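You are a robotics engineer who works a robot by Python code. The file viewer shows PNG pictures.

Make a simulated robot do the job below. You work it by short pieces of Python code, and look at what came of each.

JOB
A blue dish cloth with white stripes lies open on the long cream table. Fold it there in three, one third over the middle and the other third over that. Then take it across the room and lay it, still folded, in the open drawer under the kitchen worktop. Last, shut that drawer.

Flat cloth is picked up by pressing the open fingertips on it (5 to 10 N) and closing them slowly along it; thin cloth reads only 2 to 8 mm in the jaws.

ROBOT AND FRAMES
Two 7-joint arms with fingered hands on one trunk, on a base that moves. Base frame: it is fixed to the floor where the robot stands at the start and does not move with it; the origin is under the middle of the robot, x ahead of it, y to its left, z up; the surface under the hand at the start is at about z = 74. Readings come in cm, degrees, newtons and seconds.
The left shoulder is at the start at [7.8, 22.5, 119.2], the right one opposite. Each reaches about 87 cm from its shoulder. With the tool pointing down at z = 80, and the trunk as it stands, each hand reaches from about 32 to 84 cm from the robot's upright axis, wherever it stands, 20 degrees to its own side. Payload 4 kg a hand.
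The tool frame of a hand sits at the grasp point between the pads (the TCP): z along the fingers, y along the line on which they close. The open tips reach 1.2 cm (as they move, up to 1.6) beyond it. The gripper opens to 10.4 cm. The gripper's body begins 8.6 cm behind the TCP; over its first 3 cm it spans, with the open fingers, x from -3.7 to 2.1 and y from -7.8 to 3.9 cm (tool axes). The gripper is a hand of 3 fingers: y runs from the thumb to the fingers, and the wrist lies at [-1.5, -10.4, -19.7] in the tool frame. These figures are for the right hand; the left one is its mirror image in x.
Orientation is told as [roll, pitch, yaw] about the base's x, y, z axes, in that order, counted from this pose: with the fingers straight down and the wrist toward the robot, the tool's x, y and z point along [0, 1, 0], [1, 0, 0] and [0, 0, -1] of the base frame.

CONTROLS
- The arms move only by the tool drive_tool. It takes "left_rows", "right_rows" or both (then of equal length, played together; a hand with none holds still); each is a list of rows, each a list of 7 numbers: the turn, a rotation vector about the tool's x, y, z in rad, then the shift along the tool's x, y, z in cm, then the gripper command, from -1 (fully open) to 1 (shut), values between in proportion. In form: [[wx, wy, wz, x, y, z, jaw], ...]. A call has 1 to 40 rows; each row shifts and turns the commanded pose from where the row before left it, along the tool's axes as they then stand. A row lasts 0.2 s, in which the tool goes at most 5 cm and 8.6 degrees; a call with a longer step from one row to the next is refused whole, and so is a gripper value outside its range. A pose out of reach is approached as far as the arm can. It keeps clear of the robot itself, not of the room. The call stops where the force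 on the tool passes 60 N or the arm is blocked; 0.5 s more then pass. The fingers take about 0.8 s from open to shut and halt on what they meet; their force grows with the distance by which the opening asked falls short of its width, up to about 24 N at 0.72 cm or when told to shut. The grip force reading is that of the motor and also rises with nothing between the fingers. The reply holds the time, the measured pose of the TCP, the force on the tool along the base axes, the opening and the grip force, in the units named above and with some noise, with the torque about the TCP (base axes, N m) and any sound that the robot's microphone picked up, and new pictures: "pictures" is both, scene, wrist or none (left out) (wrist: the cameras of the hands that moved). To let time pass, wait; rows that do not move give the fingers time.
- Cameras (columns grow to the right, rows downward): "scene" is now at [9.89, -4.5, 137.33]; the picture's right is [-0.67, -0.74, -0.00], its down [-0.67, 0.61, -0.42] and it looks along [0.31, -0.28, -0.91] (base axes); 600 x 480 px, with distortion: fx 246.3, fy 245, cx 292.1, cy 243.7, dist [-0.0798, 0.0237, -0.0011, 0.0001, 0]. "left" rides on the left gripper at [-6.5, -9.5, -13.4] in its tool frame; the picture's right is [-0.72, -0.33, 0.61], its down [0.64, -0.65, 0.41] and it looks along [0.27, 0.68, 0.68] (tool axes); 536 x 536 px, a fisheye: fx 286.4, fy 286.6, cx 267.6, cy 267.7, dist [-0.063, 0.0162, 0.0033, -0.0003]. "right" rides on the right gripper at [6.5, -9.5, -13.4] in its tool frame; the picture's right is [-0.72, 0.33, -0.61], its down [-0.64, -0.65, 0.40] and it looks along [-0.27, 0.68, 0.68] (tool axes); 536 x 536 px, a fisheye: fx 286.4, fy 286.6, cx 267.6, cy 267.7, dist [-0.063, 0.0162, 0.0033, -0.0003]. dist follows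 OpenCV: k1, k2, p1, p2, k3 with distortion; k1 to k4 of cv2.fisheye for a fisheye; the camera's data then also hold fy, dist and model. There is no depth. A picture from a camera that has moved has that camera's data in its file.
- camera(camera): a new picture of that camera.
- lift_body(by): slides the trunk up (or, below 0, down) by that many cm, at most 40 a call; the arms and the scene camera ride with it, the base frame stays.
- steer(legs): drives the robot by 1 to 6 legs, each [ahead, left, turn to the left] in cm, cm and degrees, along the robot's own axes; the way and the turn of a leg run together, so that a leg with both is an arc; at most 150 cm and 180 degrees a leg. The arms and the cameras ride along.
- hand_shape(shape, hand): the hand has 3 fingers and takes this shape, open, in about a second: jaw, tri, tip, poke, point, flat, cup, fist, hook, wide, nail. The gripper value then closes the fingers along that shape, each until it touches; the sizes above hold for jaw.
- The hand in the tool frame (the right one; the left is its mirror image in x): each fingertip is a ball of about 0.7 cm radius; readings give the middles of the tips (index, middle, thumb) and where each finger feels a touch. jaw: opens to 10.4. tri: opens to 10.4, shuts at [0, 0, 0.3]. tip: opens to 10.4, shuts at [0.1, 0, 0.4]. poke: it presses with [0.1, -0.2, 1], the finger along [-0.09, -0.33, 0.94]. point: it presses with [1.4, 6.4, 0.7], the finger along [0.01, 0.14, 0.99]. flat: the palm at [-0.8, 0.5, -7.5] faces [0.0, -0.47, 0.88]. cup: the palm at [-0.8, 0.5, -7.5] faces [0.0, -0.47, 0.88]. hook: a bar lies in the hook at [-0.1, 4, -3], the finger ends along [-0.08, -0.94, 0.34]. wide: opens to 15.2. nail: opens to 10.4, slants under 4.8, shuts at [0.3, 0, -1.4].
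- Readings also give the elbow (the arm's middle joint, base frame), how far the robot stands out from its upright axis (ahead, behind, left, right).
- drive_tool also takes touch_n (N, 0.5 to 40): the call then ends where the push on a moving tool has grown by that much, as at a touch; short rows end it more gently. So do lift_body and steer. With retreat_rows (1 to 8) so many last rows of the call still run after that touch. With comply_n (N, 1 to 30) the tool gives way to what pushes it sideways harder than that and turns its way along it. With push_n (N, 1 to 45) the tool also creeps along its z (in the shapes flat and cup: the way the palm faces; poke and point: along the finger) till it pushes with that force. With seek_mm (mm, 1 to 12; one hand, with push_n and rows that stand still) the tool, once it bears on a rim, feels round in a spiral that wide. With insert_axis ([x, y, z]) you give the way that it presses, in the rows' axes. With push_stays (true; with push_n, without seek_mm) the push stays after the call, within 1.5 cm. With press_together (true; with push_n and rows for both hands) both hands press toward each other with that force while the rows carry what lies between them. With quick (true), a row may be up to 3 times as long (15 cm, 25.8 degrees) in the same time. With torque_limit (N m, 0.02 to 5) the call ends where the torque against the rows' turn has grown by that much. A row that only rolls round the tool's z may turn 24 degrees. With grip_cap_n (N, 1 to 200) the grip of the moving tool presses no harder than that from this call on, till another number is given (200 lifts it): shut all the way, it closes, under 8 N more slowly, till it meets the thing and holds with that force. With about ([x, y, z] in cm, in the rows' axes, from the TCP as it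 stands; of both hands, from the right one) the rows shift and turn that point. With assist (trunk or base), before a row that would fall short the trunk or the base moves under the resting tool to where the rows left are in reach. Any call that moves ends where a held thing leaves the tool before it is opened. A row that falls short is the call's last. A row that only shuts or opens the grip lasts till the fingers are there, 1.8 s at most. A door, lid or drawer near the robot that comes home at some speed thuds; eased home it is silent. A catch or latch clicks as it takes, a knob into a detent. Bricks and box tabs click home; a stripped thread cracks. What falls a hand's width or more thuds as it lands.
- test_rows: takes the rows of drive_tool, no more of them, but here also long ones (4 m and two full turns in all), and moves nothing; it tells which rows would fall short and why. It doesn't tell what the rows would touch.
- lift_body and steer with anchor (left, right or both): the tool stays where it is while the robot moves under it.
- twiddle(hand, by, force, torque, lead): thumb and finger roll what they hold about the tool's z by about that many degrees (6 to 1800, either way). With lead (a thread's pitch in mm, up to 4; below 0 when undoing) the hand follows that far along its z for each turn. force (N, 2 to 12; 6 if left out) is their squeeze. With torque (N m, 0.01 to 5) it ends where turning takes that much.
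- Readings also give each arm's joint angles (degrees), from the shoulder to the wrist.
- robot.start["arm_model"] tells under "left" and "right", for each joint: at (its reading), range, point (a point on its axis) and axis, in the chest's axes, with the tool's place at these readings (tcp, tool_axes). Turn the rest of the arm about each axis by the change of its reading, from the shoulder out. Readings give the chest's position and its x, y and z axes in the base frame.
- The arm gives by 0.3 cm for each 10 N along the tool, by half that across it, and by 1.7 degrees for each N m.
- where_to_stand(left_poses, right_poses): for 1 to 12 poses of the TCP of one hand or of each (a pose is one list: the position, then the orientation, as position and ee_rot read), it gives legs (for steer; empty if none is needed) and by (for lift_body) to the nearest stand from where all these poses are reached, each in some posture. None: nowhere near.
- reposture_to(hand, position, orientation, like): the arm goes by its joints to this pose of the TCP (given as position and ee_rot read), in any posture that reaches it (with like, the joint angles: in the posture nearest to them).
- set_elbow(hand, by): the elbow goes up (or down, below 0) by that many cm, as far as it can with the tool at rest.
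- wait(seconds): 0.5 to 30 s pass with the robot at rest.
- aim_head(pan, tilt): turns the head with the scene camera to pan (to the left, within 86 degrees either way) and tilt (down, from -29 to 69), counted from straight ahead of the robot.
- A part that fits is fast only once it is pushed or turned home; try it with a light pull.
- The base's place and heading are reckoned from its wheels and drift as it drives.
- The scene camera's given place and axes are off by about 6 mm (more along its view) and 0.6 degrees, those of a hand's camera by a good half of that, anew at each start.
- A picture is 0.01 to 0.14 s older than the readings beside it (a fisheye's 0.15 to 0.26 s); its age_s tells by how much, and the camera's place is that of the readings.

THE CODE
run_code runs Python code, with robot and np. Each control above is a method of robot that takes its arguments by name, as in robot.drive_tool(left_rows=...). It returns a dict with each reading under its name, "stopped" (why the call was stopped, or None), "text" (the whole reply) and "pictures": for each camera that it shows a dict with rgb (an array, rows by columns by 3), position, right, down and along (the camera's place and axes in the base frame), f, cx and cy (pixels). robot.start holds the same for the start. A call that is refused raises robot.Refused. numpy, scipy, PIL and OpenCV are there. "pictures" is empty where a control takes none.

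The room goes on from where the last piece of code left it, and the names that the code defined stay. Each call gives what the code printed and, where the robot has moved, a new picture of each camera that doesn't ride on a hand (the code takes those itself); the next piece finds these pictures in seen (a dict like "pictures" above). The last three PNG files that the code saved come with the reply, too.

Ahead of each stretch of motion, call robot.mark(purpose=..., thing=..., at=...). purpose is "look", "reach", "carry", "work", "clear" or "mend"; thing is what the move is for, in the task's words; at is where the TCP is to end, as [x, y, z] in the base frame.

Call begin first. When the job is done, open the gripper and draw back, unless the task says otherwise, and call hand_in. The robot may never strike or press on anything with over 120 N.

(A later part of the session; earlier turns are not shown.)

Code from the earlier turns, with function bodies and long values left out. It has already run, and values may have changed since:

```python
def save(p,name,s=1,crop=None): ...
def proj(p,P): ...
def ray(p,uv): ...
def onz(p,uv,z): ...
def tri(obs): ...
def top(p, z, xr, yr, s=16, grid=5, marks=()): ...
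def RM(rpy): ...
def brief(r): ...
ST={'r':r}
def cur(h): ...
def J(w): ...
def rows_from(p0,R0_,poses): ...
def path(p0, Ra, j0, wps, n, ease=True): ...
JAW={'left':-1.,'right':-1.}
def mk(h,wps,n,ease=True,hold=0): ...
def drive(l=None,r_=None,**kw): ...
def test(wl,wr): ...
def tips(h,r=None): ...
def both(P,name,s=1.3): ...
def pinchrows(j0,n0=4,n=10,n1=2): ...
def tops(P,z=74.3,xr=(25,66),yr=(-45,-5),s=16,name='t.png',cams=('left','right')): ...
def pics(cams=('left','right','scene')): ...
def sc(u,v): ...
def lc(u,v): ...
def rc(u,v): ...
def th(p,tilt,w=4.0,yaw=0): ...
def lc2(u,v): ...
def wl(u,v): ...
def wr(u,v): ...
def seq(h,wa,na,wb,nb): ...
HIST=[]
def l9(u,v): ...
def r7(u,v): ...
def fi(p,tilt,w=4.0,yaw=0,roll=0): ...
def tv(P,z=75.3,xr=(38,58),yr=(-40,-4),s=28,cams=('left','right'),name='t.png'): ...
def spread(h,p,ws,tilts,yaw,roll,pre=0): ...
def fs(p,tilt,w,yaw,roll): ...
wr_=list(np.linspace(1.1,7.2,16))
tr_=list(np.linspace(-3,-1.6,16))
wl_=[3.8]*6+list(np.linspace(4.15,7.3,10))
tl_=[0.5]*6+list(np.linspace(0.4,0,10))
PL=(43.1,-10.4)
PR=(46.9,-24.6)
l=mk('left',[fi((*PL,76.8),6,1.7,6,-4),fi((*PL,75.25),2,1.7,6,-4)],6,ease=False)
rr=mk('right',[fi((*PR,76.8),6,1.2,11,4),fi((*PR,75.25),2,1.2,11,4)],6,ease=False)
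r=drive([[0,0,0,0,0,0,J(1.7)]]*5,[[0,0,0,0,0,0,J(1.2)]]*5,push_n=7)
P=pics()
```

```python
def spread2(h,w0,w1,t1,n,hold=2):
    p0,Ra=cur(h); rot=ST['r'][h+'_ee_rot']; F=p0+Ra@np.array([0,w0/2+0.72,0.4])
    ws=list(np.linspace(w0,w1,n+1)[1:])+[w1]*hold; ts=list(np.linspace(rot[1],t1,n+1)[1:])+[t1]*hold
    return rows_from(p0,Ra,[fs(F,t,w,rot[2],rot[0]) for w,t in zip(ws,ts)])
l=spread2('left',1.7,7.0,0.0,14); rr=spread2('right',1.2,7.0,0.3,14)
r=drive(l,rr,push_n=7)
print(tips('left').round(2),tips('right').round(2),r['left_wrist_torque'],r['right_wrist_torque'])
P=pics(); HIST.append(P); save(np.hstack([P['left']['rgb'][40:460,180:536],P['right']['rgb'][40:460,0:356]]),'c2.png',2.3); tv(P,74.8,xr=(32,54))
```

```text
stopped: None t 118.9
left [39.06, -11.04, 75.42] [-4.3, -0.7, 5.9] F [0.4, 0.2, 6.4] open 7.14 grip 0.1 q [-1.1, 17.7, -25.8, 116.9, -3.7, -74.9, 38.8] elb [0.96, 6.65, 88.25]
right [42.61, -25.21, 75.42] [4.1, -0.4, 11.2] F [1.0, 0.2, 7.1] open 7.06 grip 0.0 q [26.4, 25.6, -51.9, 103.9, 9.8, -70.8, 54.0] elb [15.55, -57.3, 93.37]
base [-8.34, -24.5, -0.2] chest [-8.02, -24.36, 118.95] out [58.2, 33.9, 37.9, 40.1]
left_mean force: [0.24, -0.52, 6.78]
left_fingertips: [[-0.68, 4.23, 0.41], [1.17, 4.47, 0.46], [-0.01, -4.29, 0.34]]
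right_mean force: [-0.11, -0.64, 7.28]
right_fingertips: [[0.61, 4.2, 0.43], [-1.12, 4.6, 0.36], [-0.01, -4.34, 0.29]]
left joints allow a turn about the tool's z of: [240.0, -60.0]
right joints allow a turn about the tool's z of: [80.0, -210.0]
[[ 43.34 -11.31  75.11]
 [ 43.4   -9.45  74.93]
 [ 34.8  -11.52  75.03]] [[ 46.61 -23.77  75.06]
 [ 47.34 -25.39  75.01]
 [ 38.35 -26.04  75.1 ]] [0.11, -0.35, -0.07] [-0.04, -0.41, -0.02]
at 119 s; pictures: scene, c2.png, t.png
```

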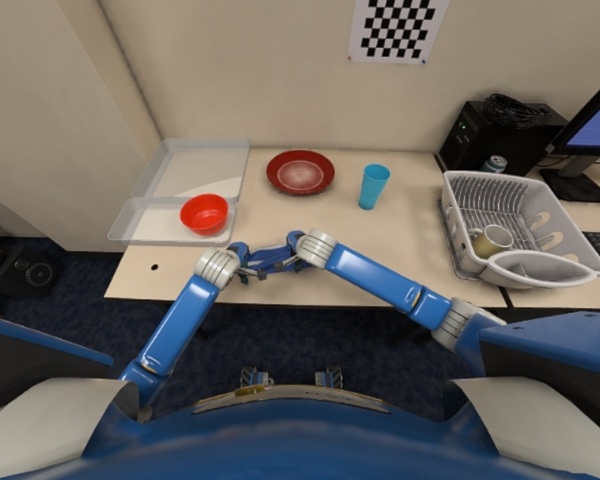

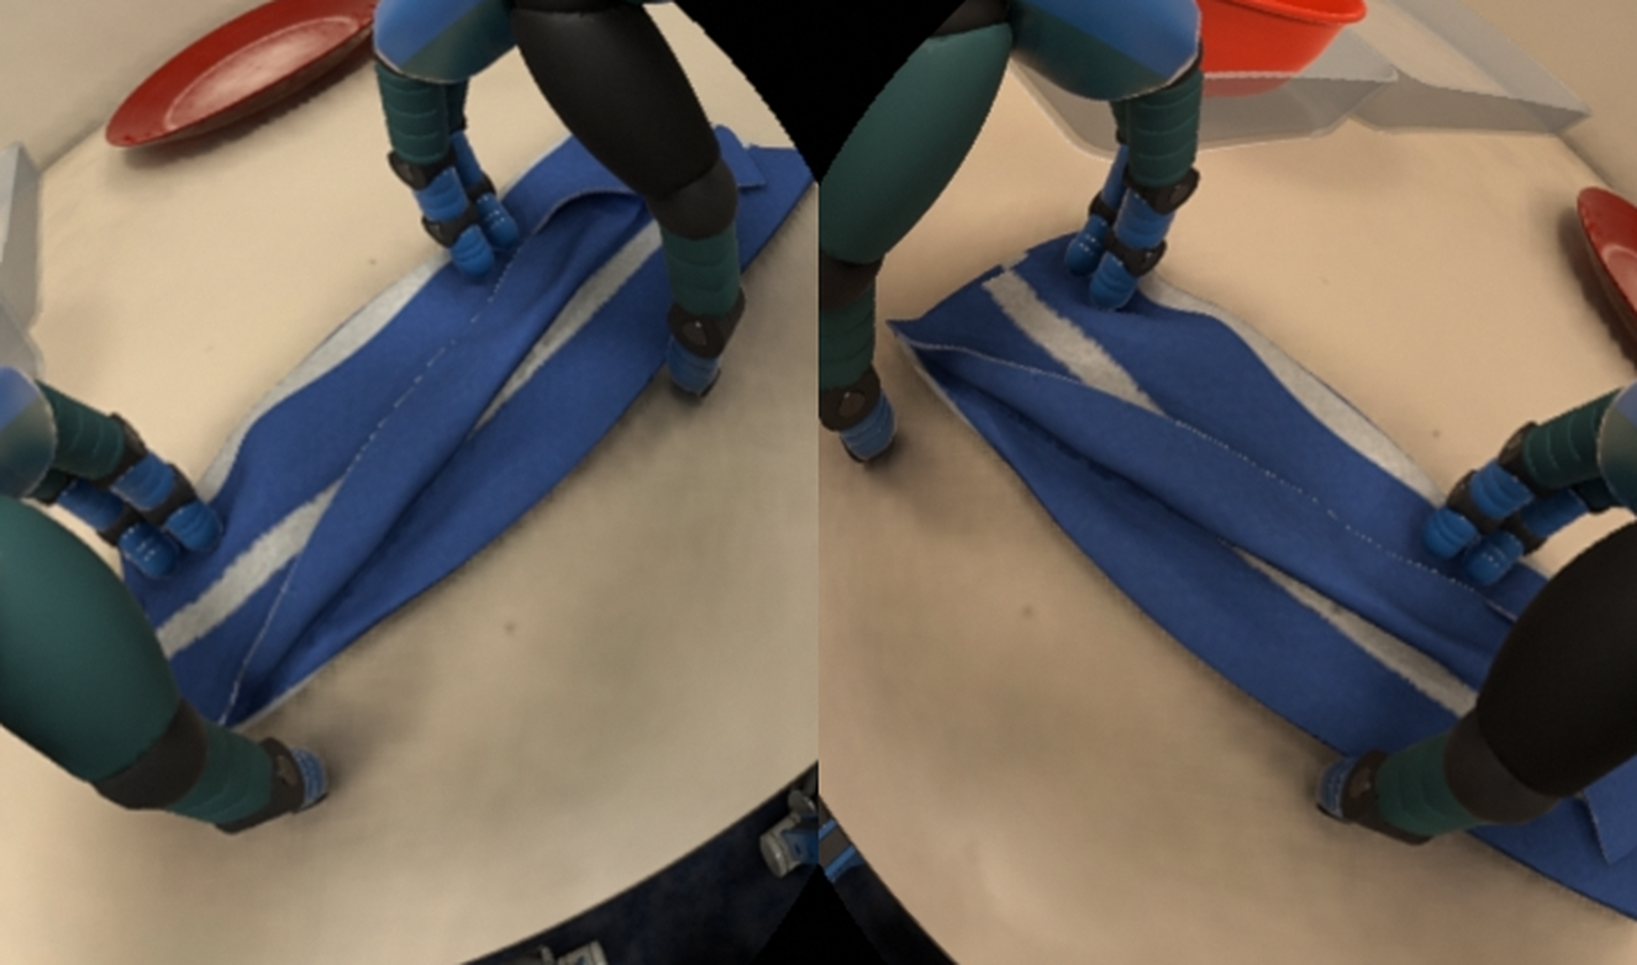

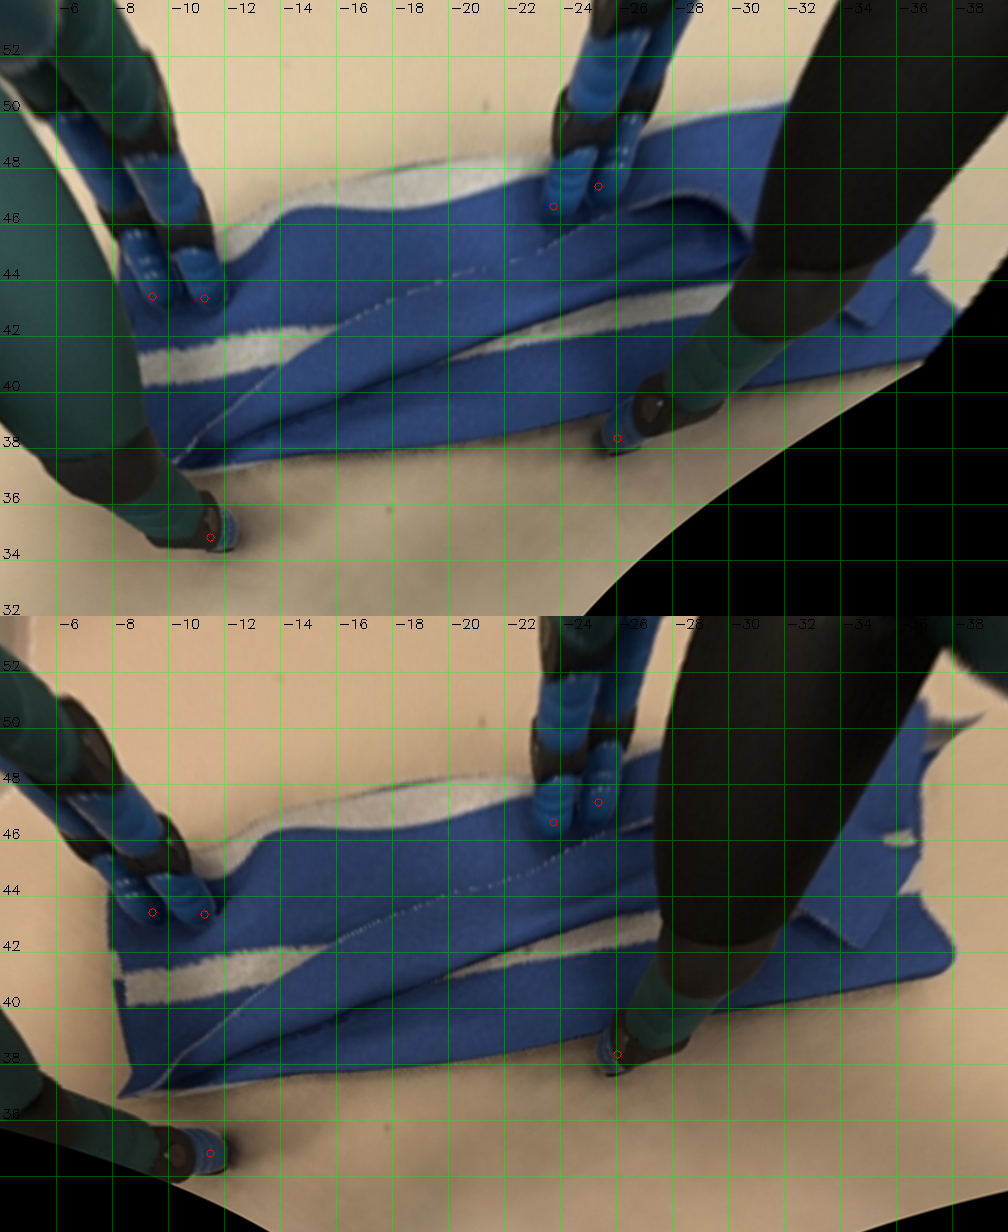

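```python
robot.mark(purpose="mend",thing="blue dish cloth: push the hem over with the thumbs",at=[40.5,-15.3,75.4])
PL=(44.7,-14.7); PR=(48.9,-28.8)
def place(h,Pxy,w,yaw,roll,n=12):
    p0,Ra=cur(h); rot=ST['r'][h+'_ee_rot']; w0=(1-JAW[h])*5.2
    return mk(h,[(p0+[0,0,2.2],[rot[0],rot[1]+3,rot[2]],JAW[h]),fi((*Pxy,77.6),5,w,yaw,roll),fi((*Pxy,75.2),2,w,yaw,roll)],n,ease=False)
l=place('left',PL,0.8,6,-4.5); rr=place('right',PR,0.5,11,4.5)
t=robot.test_rows(left_rows=l,right_rows=rr)['text']; print(t)
r=drive(l,rr)
print(tips('left').round(2),tips('right').round(2))
P=pics(); HIST.append(P); save(np.hstack([P['left']['rgb'][40:460,180:536],P['right']['rgb'][40:460,0:356]]),'c2.png',2.3); tv(P,74.8,xr=(34,54))
```

```text
every row is in reach
left fingertips at the last pose, as now bent (base frame): [[47.8, -14.9, 74.5], [47.9, -13.2, 74.3], [39.3, -15.2, 74.9]]
right fingertips at the last pose, as now bent (base frame): [[52.0, -27.7, 74.5], [52.7, -29.3, 74.4], [43.8, -29.9, 75.0]]
stopped: None t 121.8
left [43.67, -14.67, 75.31] [-4.4, 2.6, 5.9] F [0.7, -0.1, 2.7] open 0.95 grip 10.3 q [8.7, 12.2, -26.0, 106.6, -2.5, -78.2, 38.9] elb [6.55, 3.35, 87.95]
right [47.96, -29.0, 75.34] [4.2, 3.1, 11.0] F [0.1, 0.6, 3.1] open 0.78 grip 13.4 q [30.5, 27.2, -46.5, 95.0, 20.2, -67.3, 46.0] elb [18.14, -57.77, 94.93]
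base [-8.34, -24.5, -0.2] chest [-7.88, -24.28, 118.89] out [61.4, 33.9, 34.5, 41.2]
left_fingertips: [[-0.48, 0.52, 0.16], [1.09, 0.79, 0.08], [-0.15, -0.33, 0.01]]
right_fingertips: [[0.63, 0.71, 0.29], [-1.09, 0.79, 0.33], [0.03, -0.93, 0.22]]
left joints allow a turn about the tool's z of: [220.0, -50.0]
right joints allow a turn about the tool's z of: [110.0, -130.0]
[[ 44.23 -15.11  75.16]
 [ 44.34 -13.51  75.11]
 [ 43.36 -14.85  75.33]] [[ 48.52 -28.23  75.06]
 [ 48.92 -29.9   74.89]
 [ 47.03 -29.13  75.17]]
at 122 s; pictures: scene, c2.png, t.png
```

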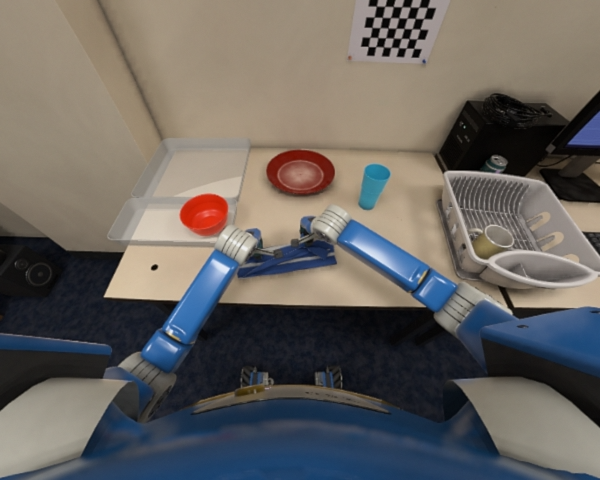

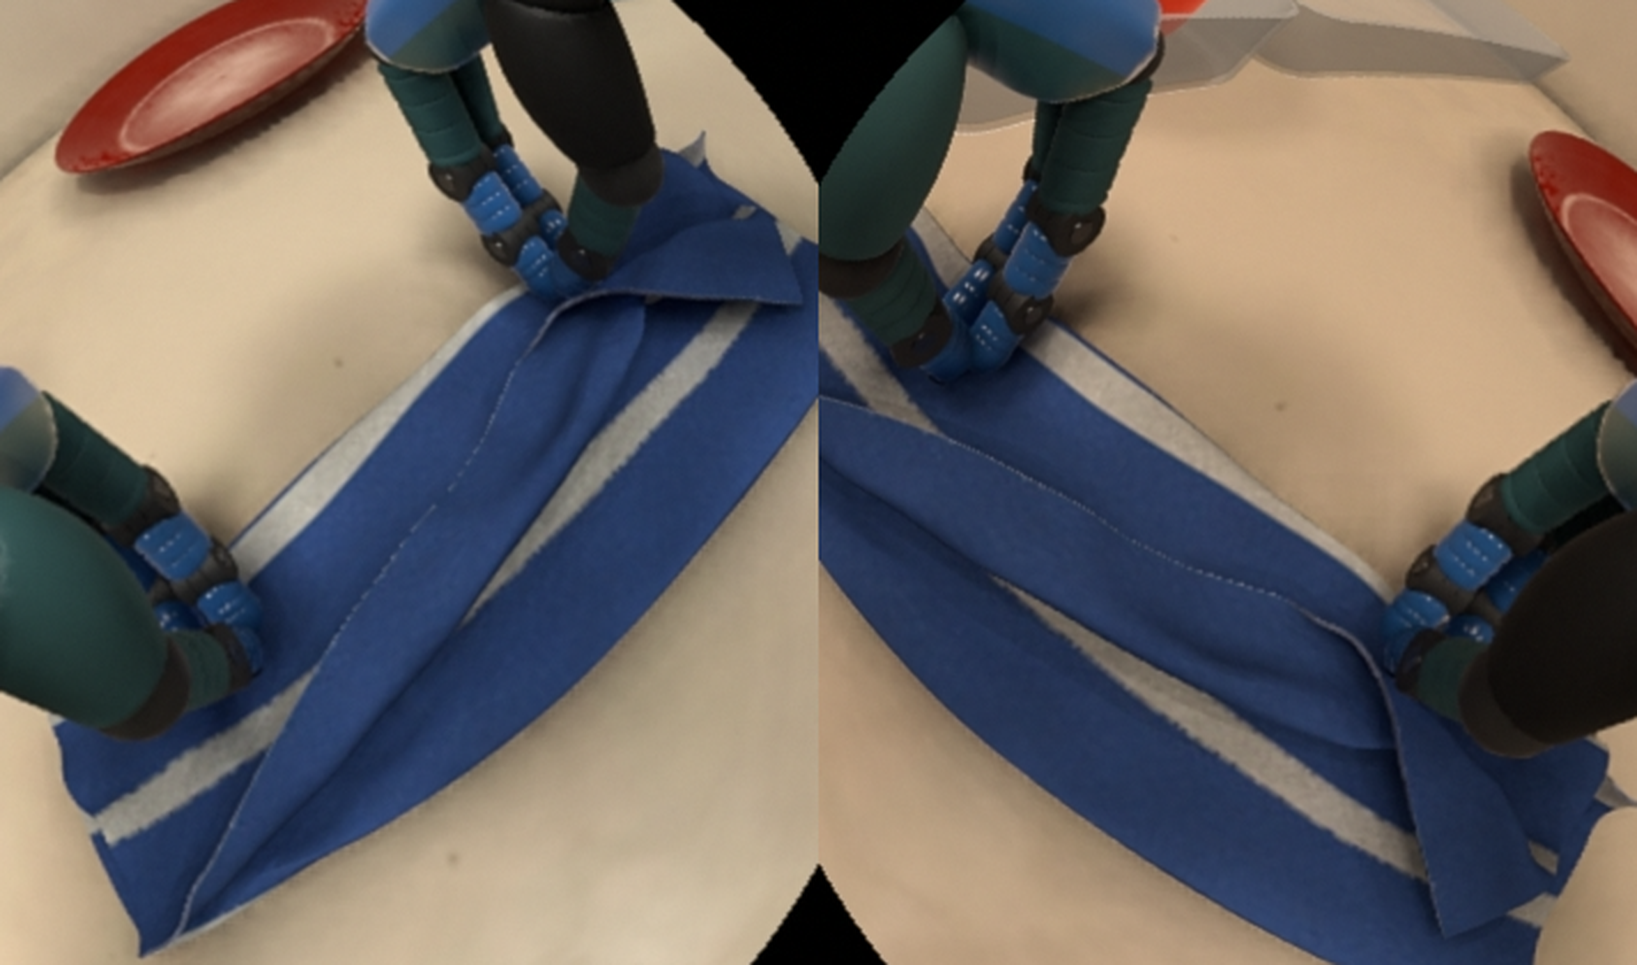

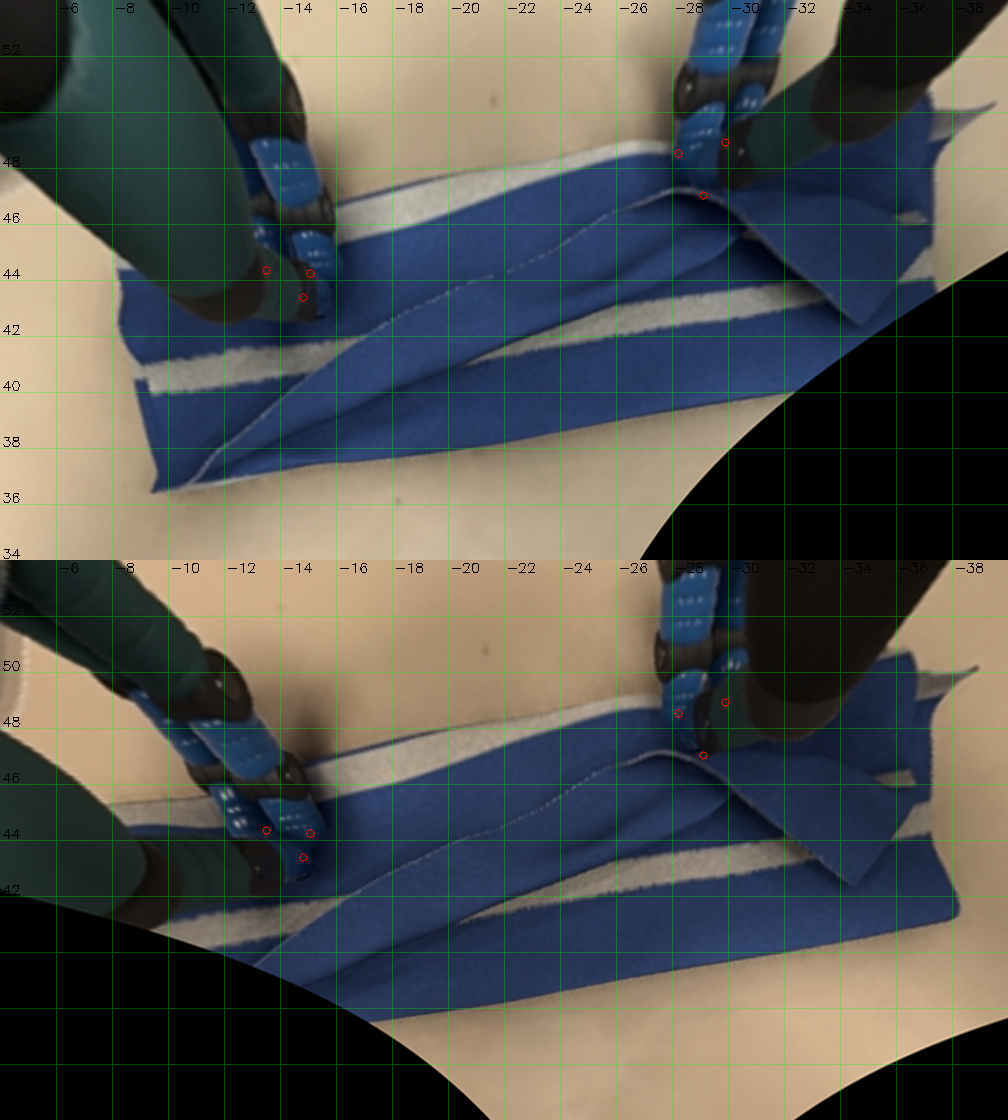

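```python
l=spread2('left',0.6,7.2,0.3,14); rr=spread2('right',0.5,7.4,0.5,14)
r=drive(l,rr,push_n=5)
print(tips('left').round(2),tips('right').round(2),r['left_wrist_torque'],r['right_wrist_torque'])
P=pics(); HIST.append(P); save(np.hstack([P['left']['rgb'][40:460,180:536],P['right']['rgb'][40:460,0:356]]),'c2.png',2.3); tv(P,74.8,xr=(32,54))
```

```text
stopped: None t 126.0
left [40.31, -14.92, 75.49] [-4.3, 0.2, 6.3] F [1.1, -0.3, 5.2] open 7.42 grip 0.2 q [2.9, 12.8, -28.8, 113.2, -7.2, -78.0, 40.6] elb [2.98, 3.64, 87.51]
right [44.57, -29.58, 75.37] [4.6, -0.2, 10.8] F [1.4, 0.5, 4.7] open 5.75 grip 3.3 q [24.3, 29.9, -46.9, 103.8, 14.3, -67.0, 49.1] elb [14.69, -59.57, 93.76]
base [-8.34, -24.51, -0.2] chest [-7.91, -24.3, 118.88] out [60.0, 33.9, 34.9, 43.0]
left_mean force: [0.03, -0.3, 4.0]
left_fingertips: [[-0.63, 4.23, 0.4], [1.02, 4.64, 0.44], [-0.07, -4.38, 0.27]]
right_mean force: [0.12, -0.13, 4.73]
right_fingertips: [[0.63, 3.38, 0.43], [-1.13, 4.11, 0.23], [0.12, -3.28, 0.32]]
left joints allow a turn about the tool's z of: [240.0, -50.0]
right joints allow a turn about the tool's z of: [90.0, -200.0]
[[ 44.59 -15.11  75.12]
 [ 44.81 -13.43  74.96]
 [ 35.97 -15.49  75.24]] [[ 47.77 -28.3   75.  ]
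 [ 48.82 -29.9   75.06]
 [ 41.32 -30.05  75.05]] [0.09, -0.21, -0.03] [0.02, -0.19, 0.06]
at 126 s; pictures: scene, c2.png, t.png
```

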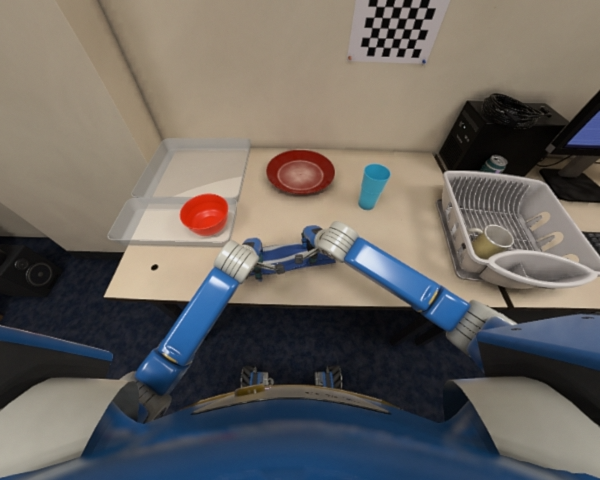

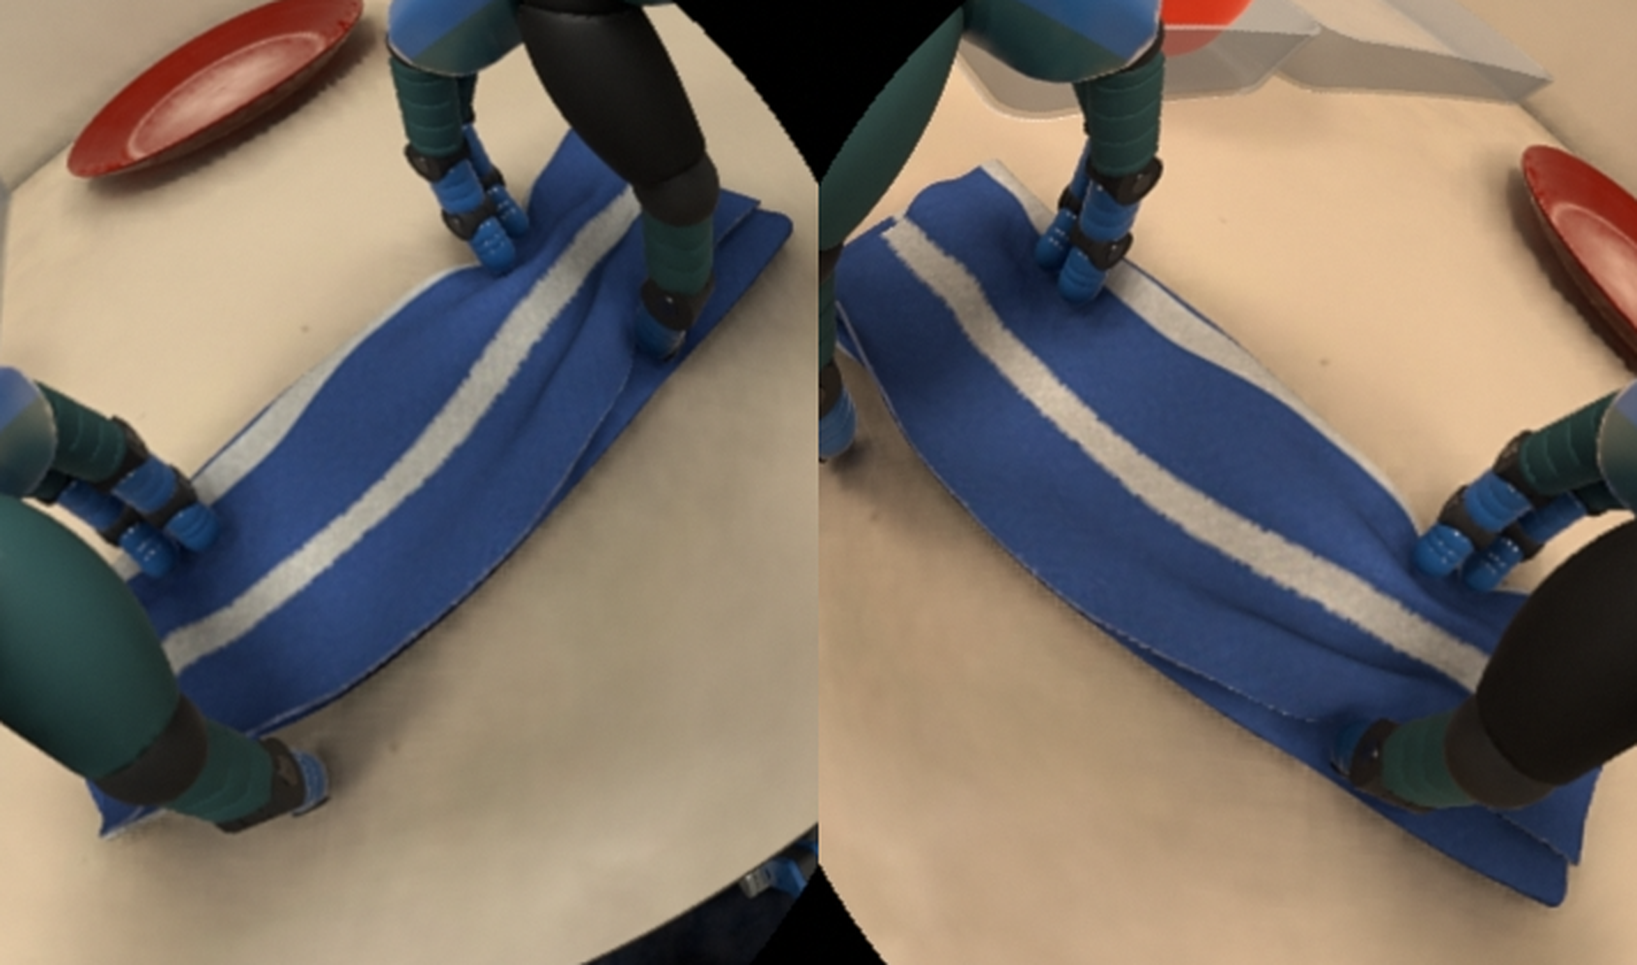

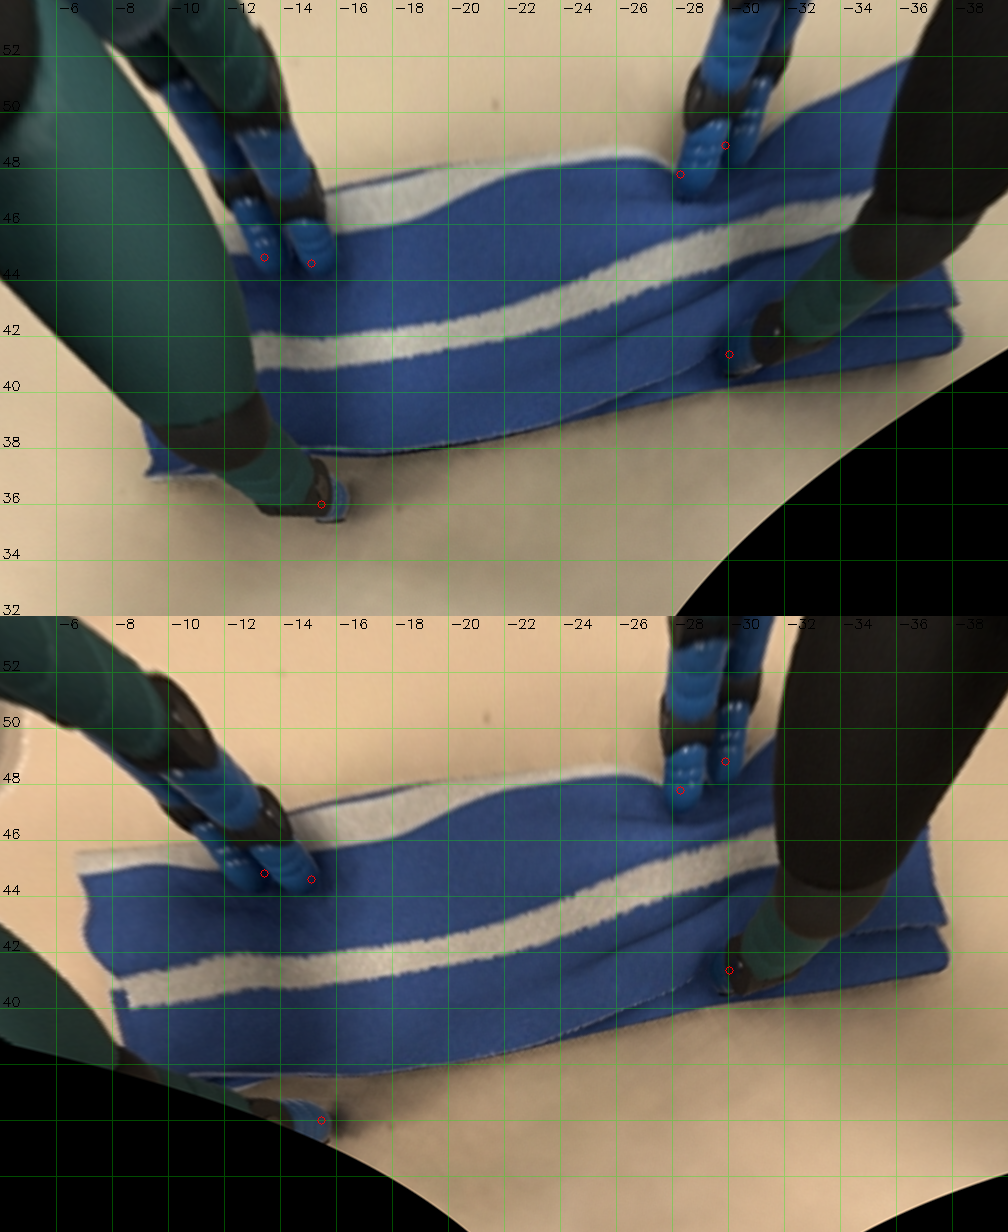

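```python
robot.mark(purpose="clear",thing="folded dish cloth",at=[41,-11.5,81])
l=mk('left',[([40.3,-14.8,77.8],[-4,2,6],J(7.2)),([41,-11.5,81],[0,12,5],J(4))],7)
rr=mk('right',[([44.6,-29.7,77.8],[4,2,10],J(7.2)),([45.5,-33.5,81],[0,12,5],J(4))],7)
r=drive(l,rr); r=robot.wait(seconds=1.5); ST['r']=r
P=pics(); HIST.append(P); save(np.hstack([P['left']['rgb'][40:500,180:536],P['right']['rgb'][40:500,0:356]]),'c2.png',2.2); tv(P,75.2,xr=(26,54),yr=(-42,-4),s=22); save(P['scene'],'c3.png',9,(220,225,350,315))
```

```text
stopped: None t 128.8
left [41.0, -11.53, 80.79] [-0.1, 12.4, 4.8] F [0.0, -0.3, -0.1] open 3.82 grip 0.1 q [12.9, 13.4, -20.5, 114.0, 5.2, -98.9, 32.0] elb [9.62, 4.25, 89.09]
right [45.44, -33.69, 80.75] [-0.4, 12.2, 5.2] F [0.1, -0.3, -0.2] open 4.13 grip 0.0 q [32.7, 31.0, -41.2, 103.7, 27.5, -87.2, 46.5] elb [19.18, -59.79, 96.86]
base [-8.34, -24.51, -0.2] chest [-7.77, -24.33, 118.84] out [60.5, 33.9, 35.1, 43.0]
left_fingertips: [[-0.55, 2.76, 0.49], [1.08, 2.69, 0.41], [-0.06, -2.76, 0.3]]
right_fingertips: [[0.6, 2.75, 0.42], [-1.12, 2.7, 0.39], [0.06, -2.78, 0.27]]
left joints allow a turn about the tool's z of: [220.0, -40.0]
right joints allow a turn about the tool's z of: [50.0, -160.0]
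at 130 s; pictures: scene, c2.png, t.png, c3.png
```

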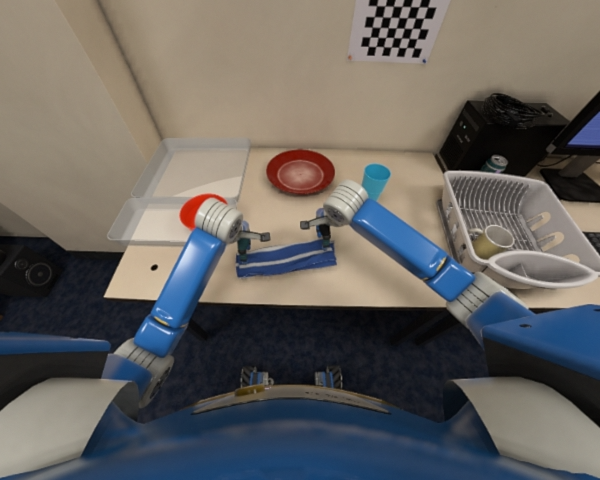

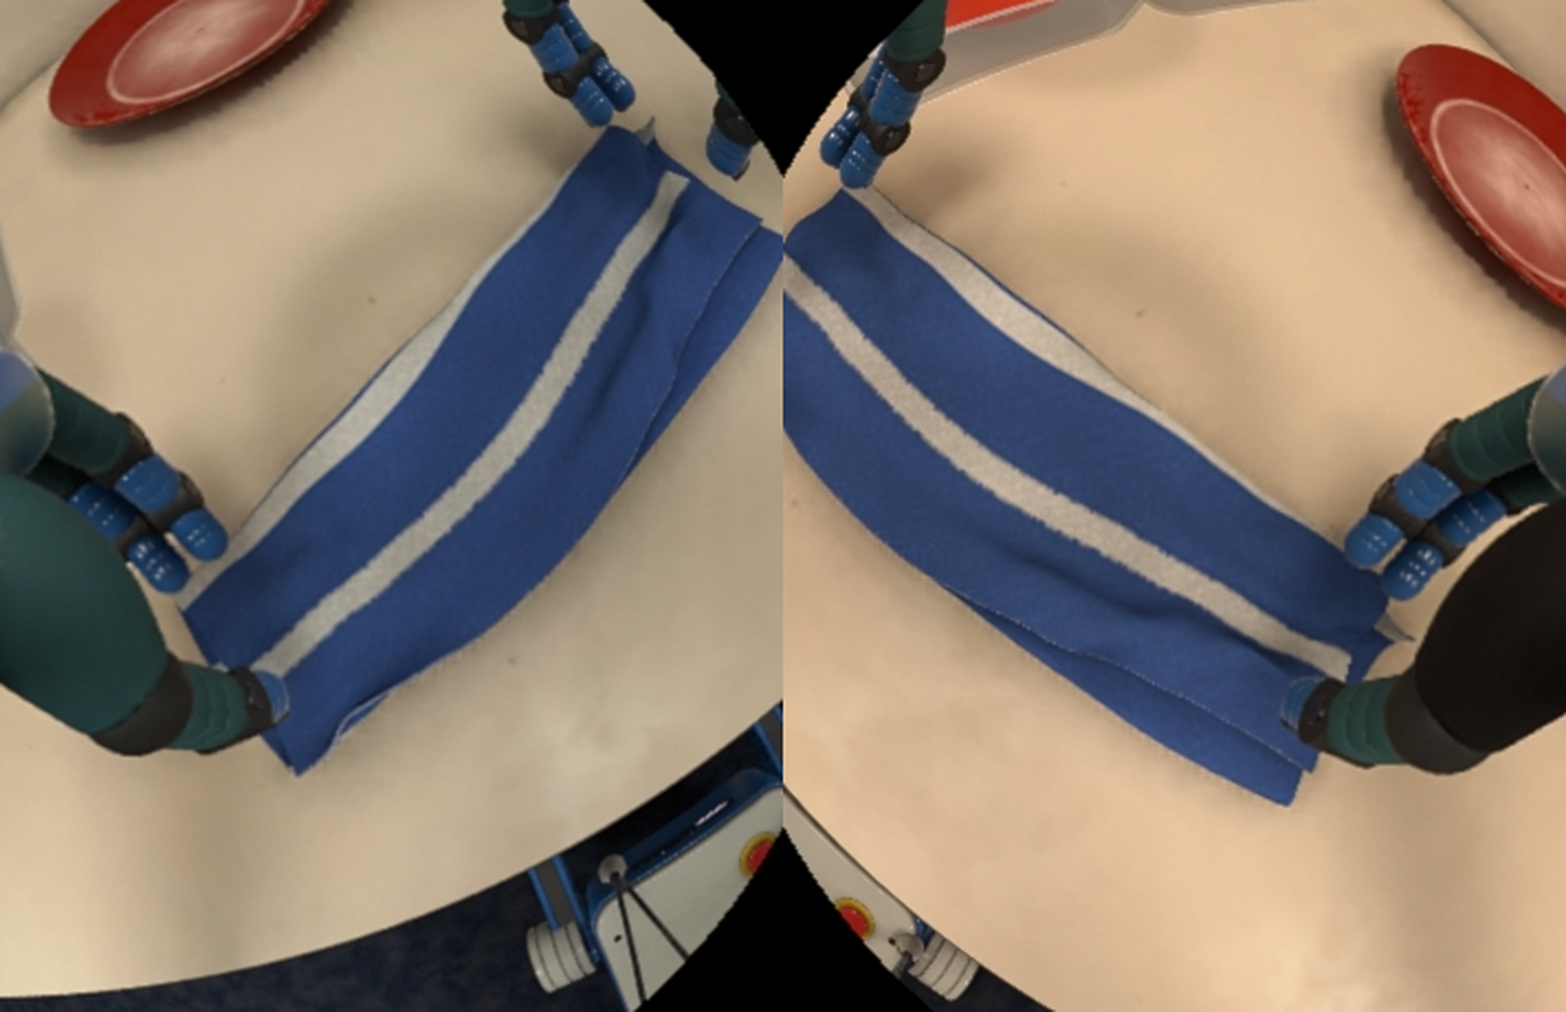

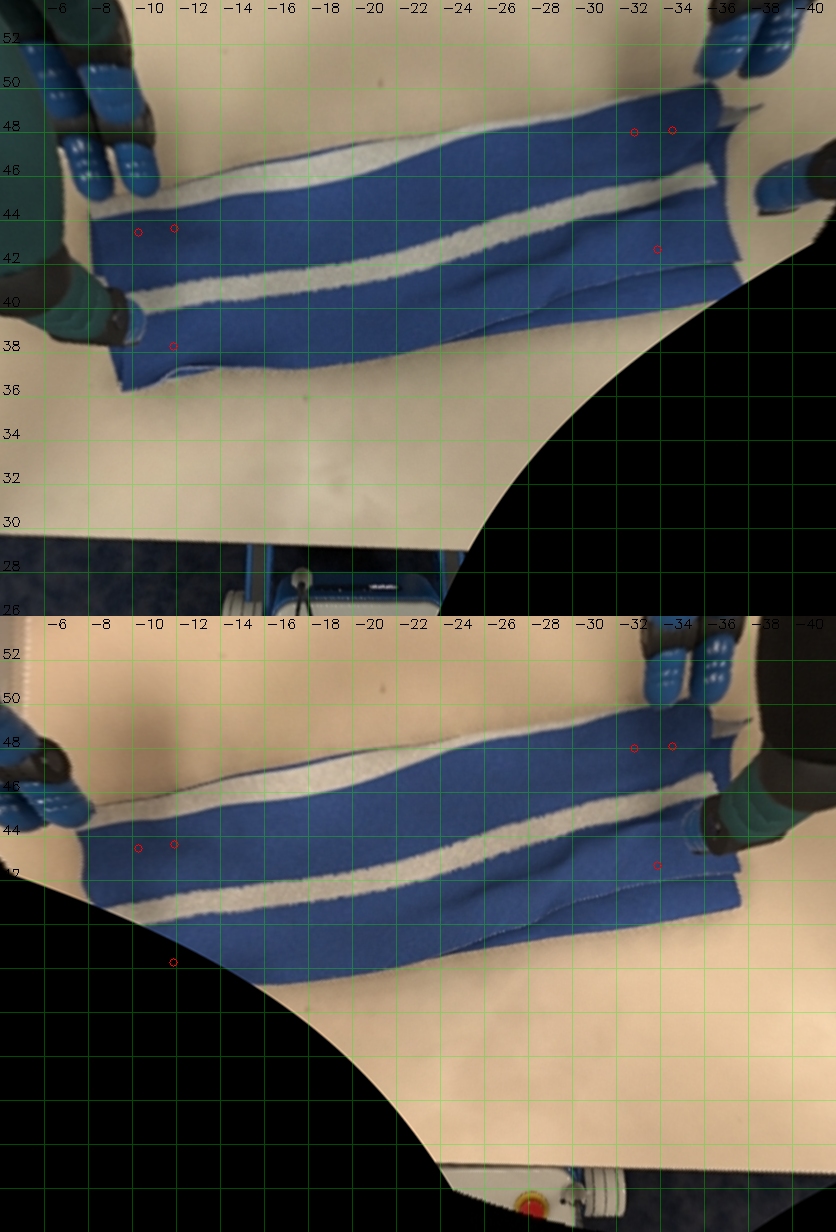

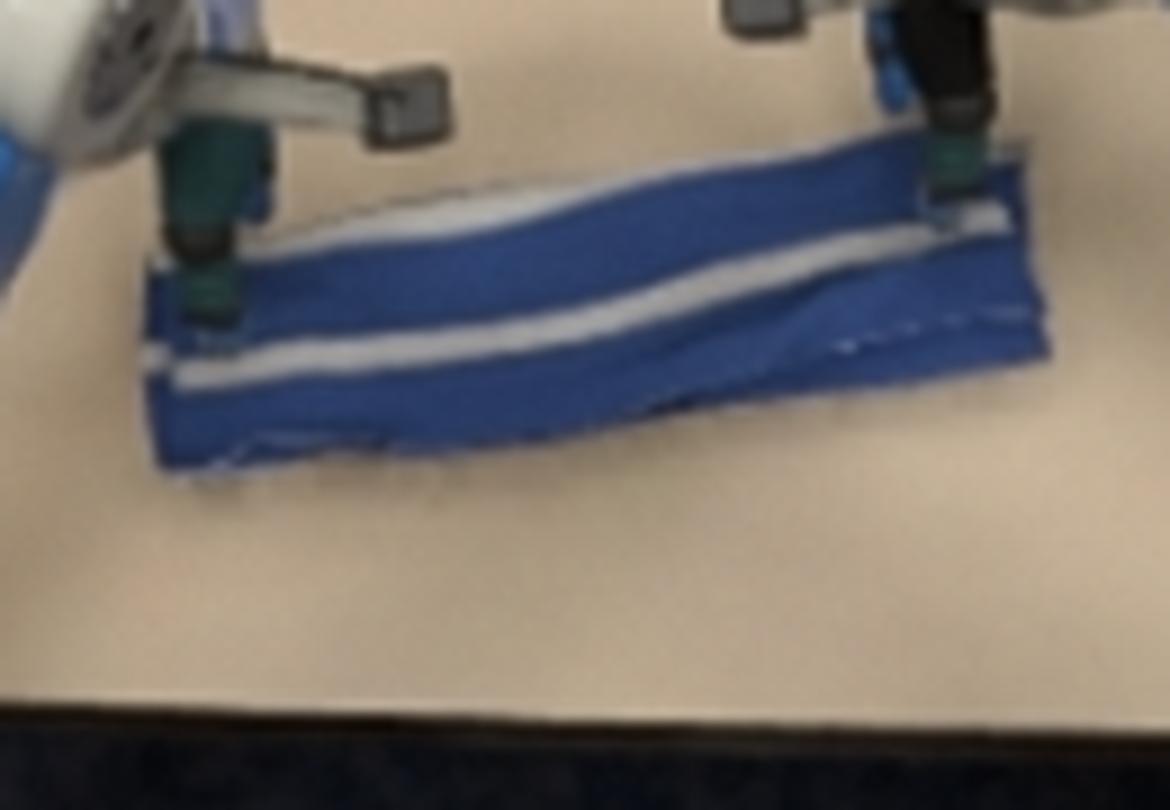

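```python
robot.mark(purpose="work",thing="folded dish cloth: slide it to the table edge",at=[29.8,-11.8,76.3])
l=mk('left',[fi((42.7,-12,77.5),16,4,8),fi((42.7,-12,75.25),18,4,9)],7)
rr=mk('right',[fi((46.9,-32.5,77.5),16,4,8),fi((46.9,-32.5,75.25),18,4,9)],7)
r=drive(l,rr)
def slide(h,xy,n=14):
    p0,Ra=cur(h); F=p0+Ra@np.array([0,2.72,0.4])
    return [[0,0,0,0,0,0,J(4)]]*3+mk(h,[fi((*xy,F[2]),18,4,-2)],n)
l=slide('left',(32.8,-11.8)); rr=slide('right',(32.45,-32.75))
print(robot.test_rows(left_rows=l,right_rows=rr)['text'])
r=drive(l,rr,push_n=2.5); print(tips('left').round(2),tips('right').round(2))
P=pics(); HIST.append(P); save(np.hstack([P['left']['rgb'][40:500,180:536],P['right']['rgb'][40:500,0:356]]),'c2.png',2.2); tv(P,74.8,xr=(20,40),yr=(-42,-4),s=26); save(P['scene'],'c3.png',9,(220,245,350,335))
```

```text
stopped: None t 132.2
left [40.09, -12.33, 76.44] [0.2, 17.9, 8.9] F [-0.4, 0.4, 1.1] open 3.85 grip 0.0 q [13.6, 14.1, -23.7, 107.0, 7.1, -97.6, 38.4] elb [9.71, 4.58, 89.19]
right [44.61, -32.83, 76.4] [0.3, 18.1, 8.7] F [-0.4, 0.0, -0.2] open 4.13 grip 0.0 q [32.4, 28.6, -43.2, 96.5, 30.7, -84.1, 41.9] elb [19.03, -58.39, 96.09]
base [-8.35, -24.5, -0.2] chest [-7.77, -24.34, 118.82] out [59.8, 33.9, 35.5, 41.9]
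left_fingertips: [[-0.55, 2.76, 0.49], [1.08, 2.69, 0.41], [-0.06, -2.76, 0.3]]
right_fingertips: [[0.6, 2.75, 0.42], [-1.12, 2.7, 0.39], [0.06, -2.78, 0.27]]
left joints allow a turn about the tool's z of: [210.0, -40.0]
right joints allow a turn about the tool's z of: [120.0, -120.0]
every row is in reach
left fingertips at the last pose, as now bent (base frame): [[32.9, -12.4, 75.4], [33.0, -10.7, 75.4], [27.7, -11.7, 77.2]]
right fingertips at the last pose, as now bent (base frame): [[32.4, -32.2, 75.3], [32.3, -33.9, 75.3], [27.2, -32.6, 77.1]]
stopped: None t 136.1
left [30.34, -11.73, 76.32] [-0.1, 18.1, -1.6] F [-0.1, 0.1, 2.4] open 3.97 grip 0.0 q [0.2, 20.1, -28.4, 124.1, 8.2, -97.4, 33.3] elb [1.75, 8.0, 88.64]
right [29.62, -32.65, 76.18] [0.0, 18.2, -1.6] F [0.0, -0.5, 2.0] open 3.97 grip 0.1 q [15.2, 31.8, -47.8, 123.0, 16.6, -96.5, 60.7] elb [9.73, -61.47, 92.08]
base [-8.35, -24.5, -0.2] chest [-7.92, -24.23, 118.89] out [45.5, 33.9, 39.4, 44.5]
left_fingertips: [[-0.55, 2.76, 0.49], [1.08, 2.69, 0.41], [-0.06, -2.76, 0.3]]
right_fingertips: [[0.57, 2.49, 0.38], [-1.12, 2.7, 0.39], [0.06, -2.78, 0.27]]
left joints allow a turn about the tool's z of: [230.0, -50.0]
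right joints allow a turn about the tool's z of: [30.0, -240.0]
[[ 32.8  -12.35  75.  ]
 [ 32.8  -10.72  75.09]
 [ 27.62 -11.71  76.89]] [[ 31.88 -32.14  75.04]
 [ 32.03 -33.84  74.97]
 [ 26.9  -32.51  76.79]]
at 136 s; pictures: scene, c2.png, t.png, c3.png
```

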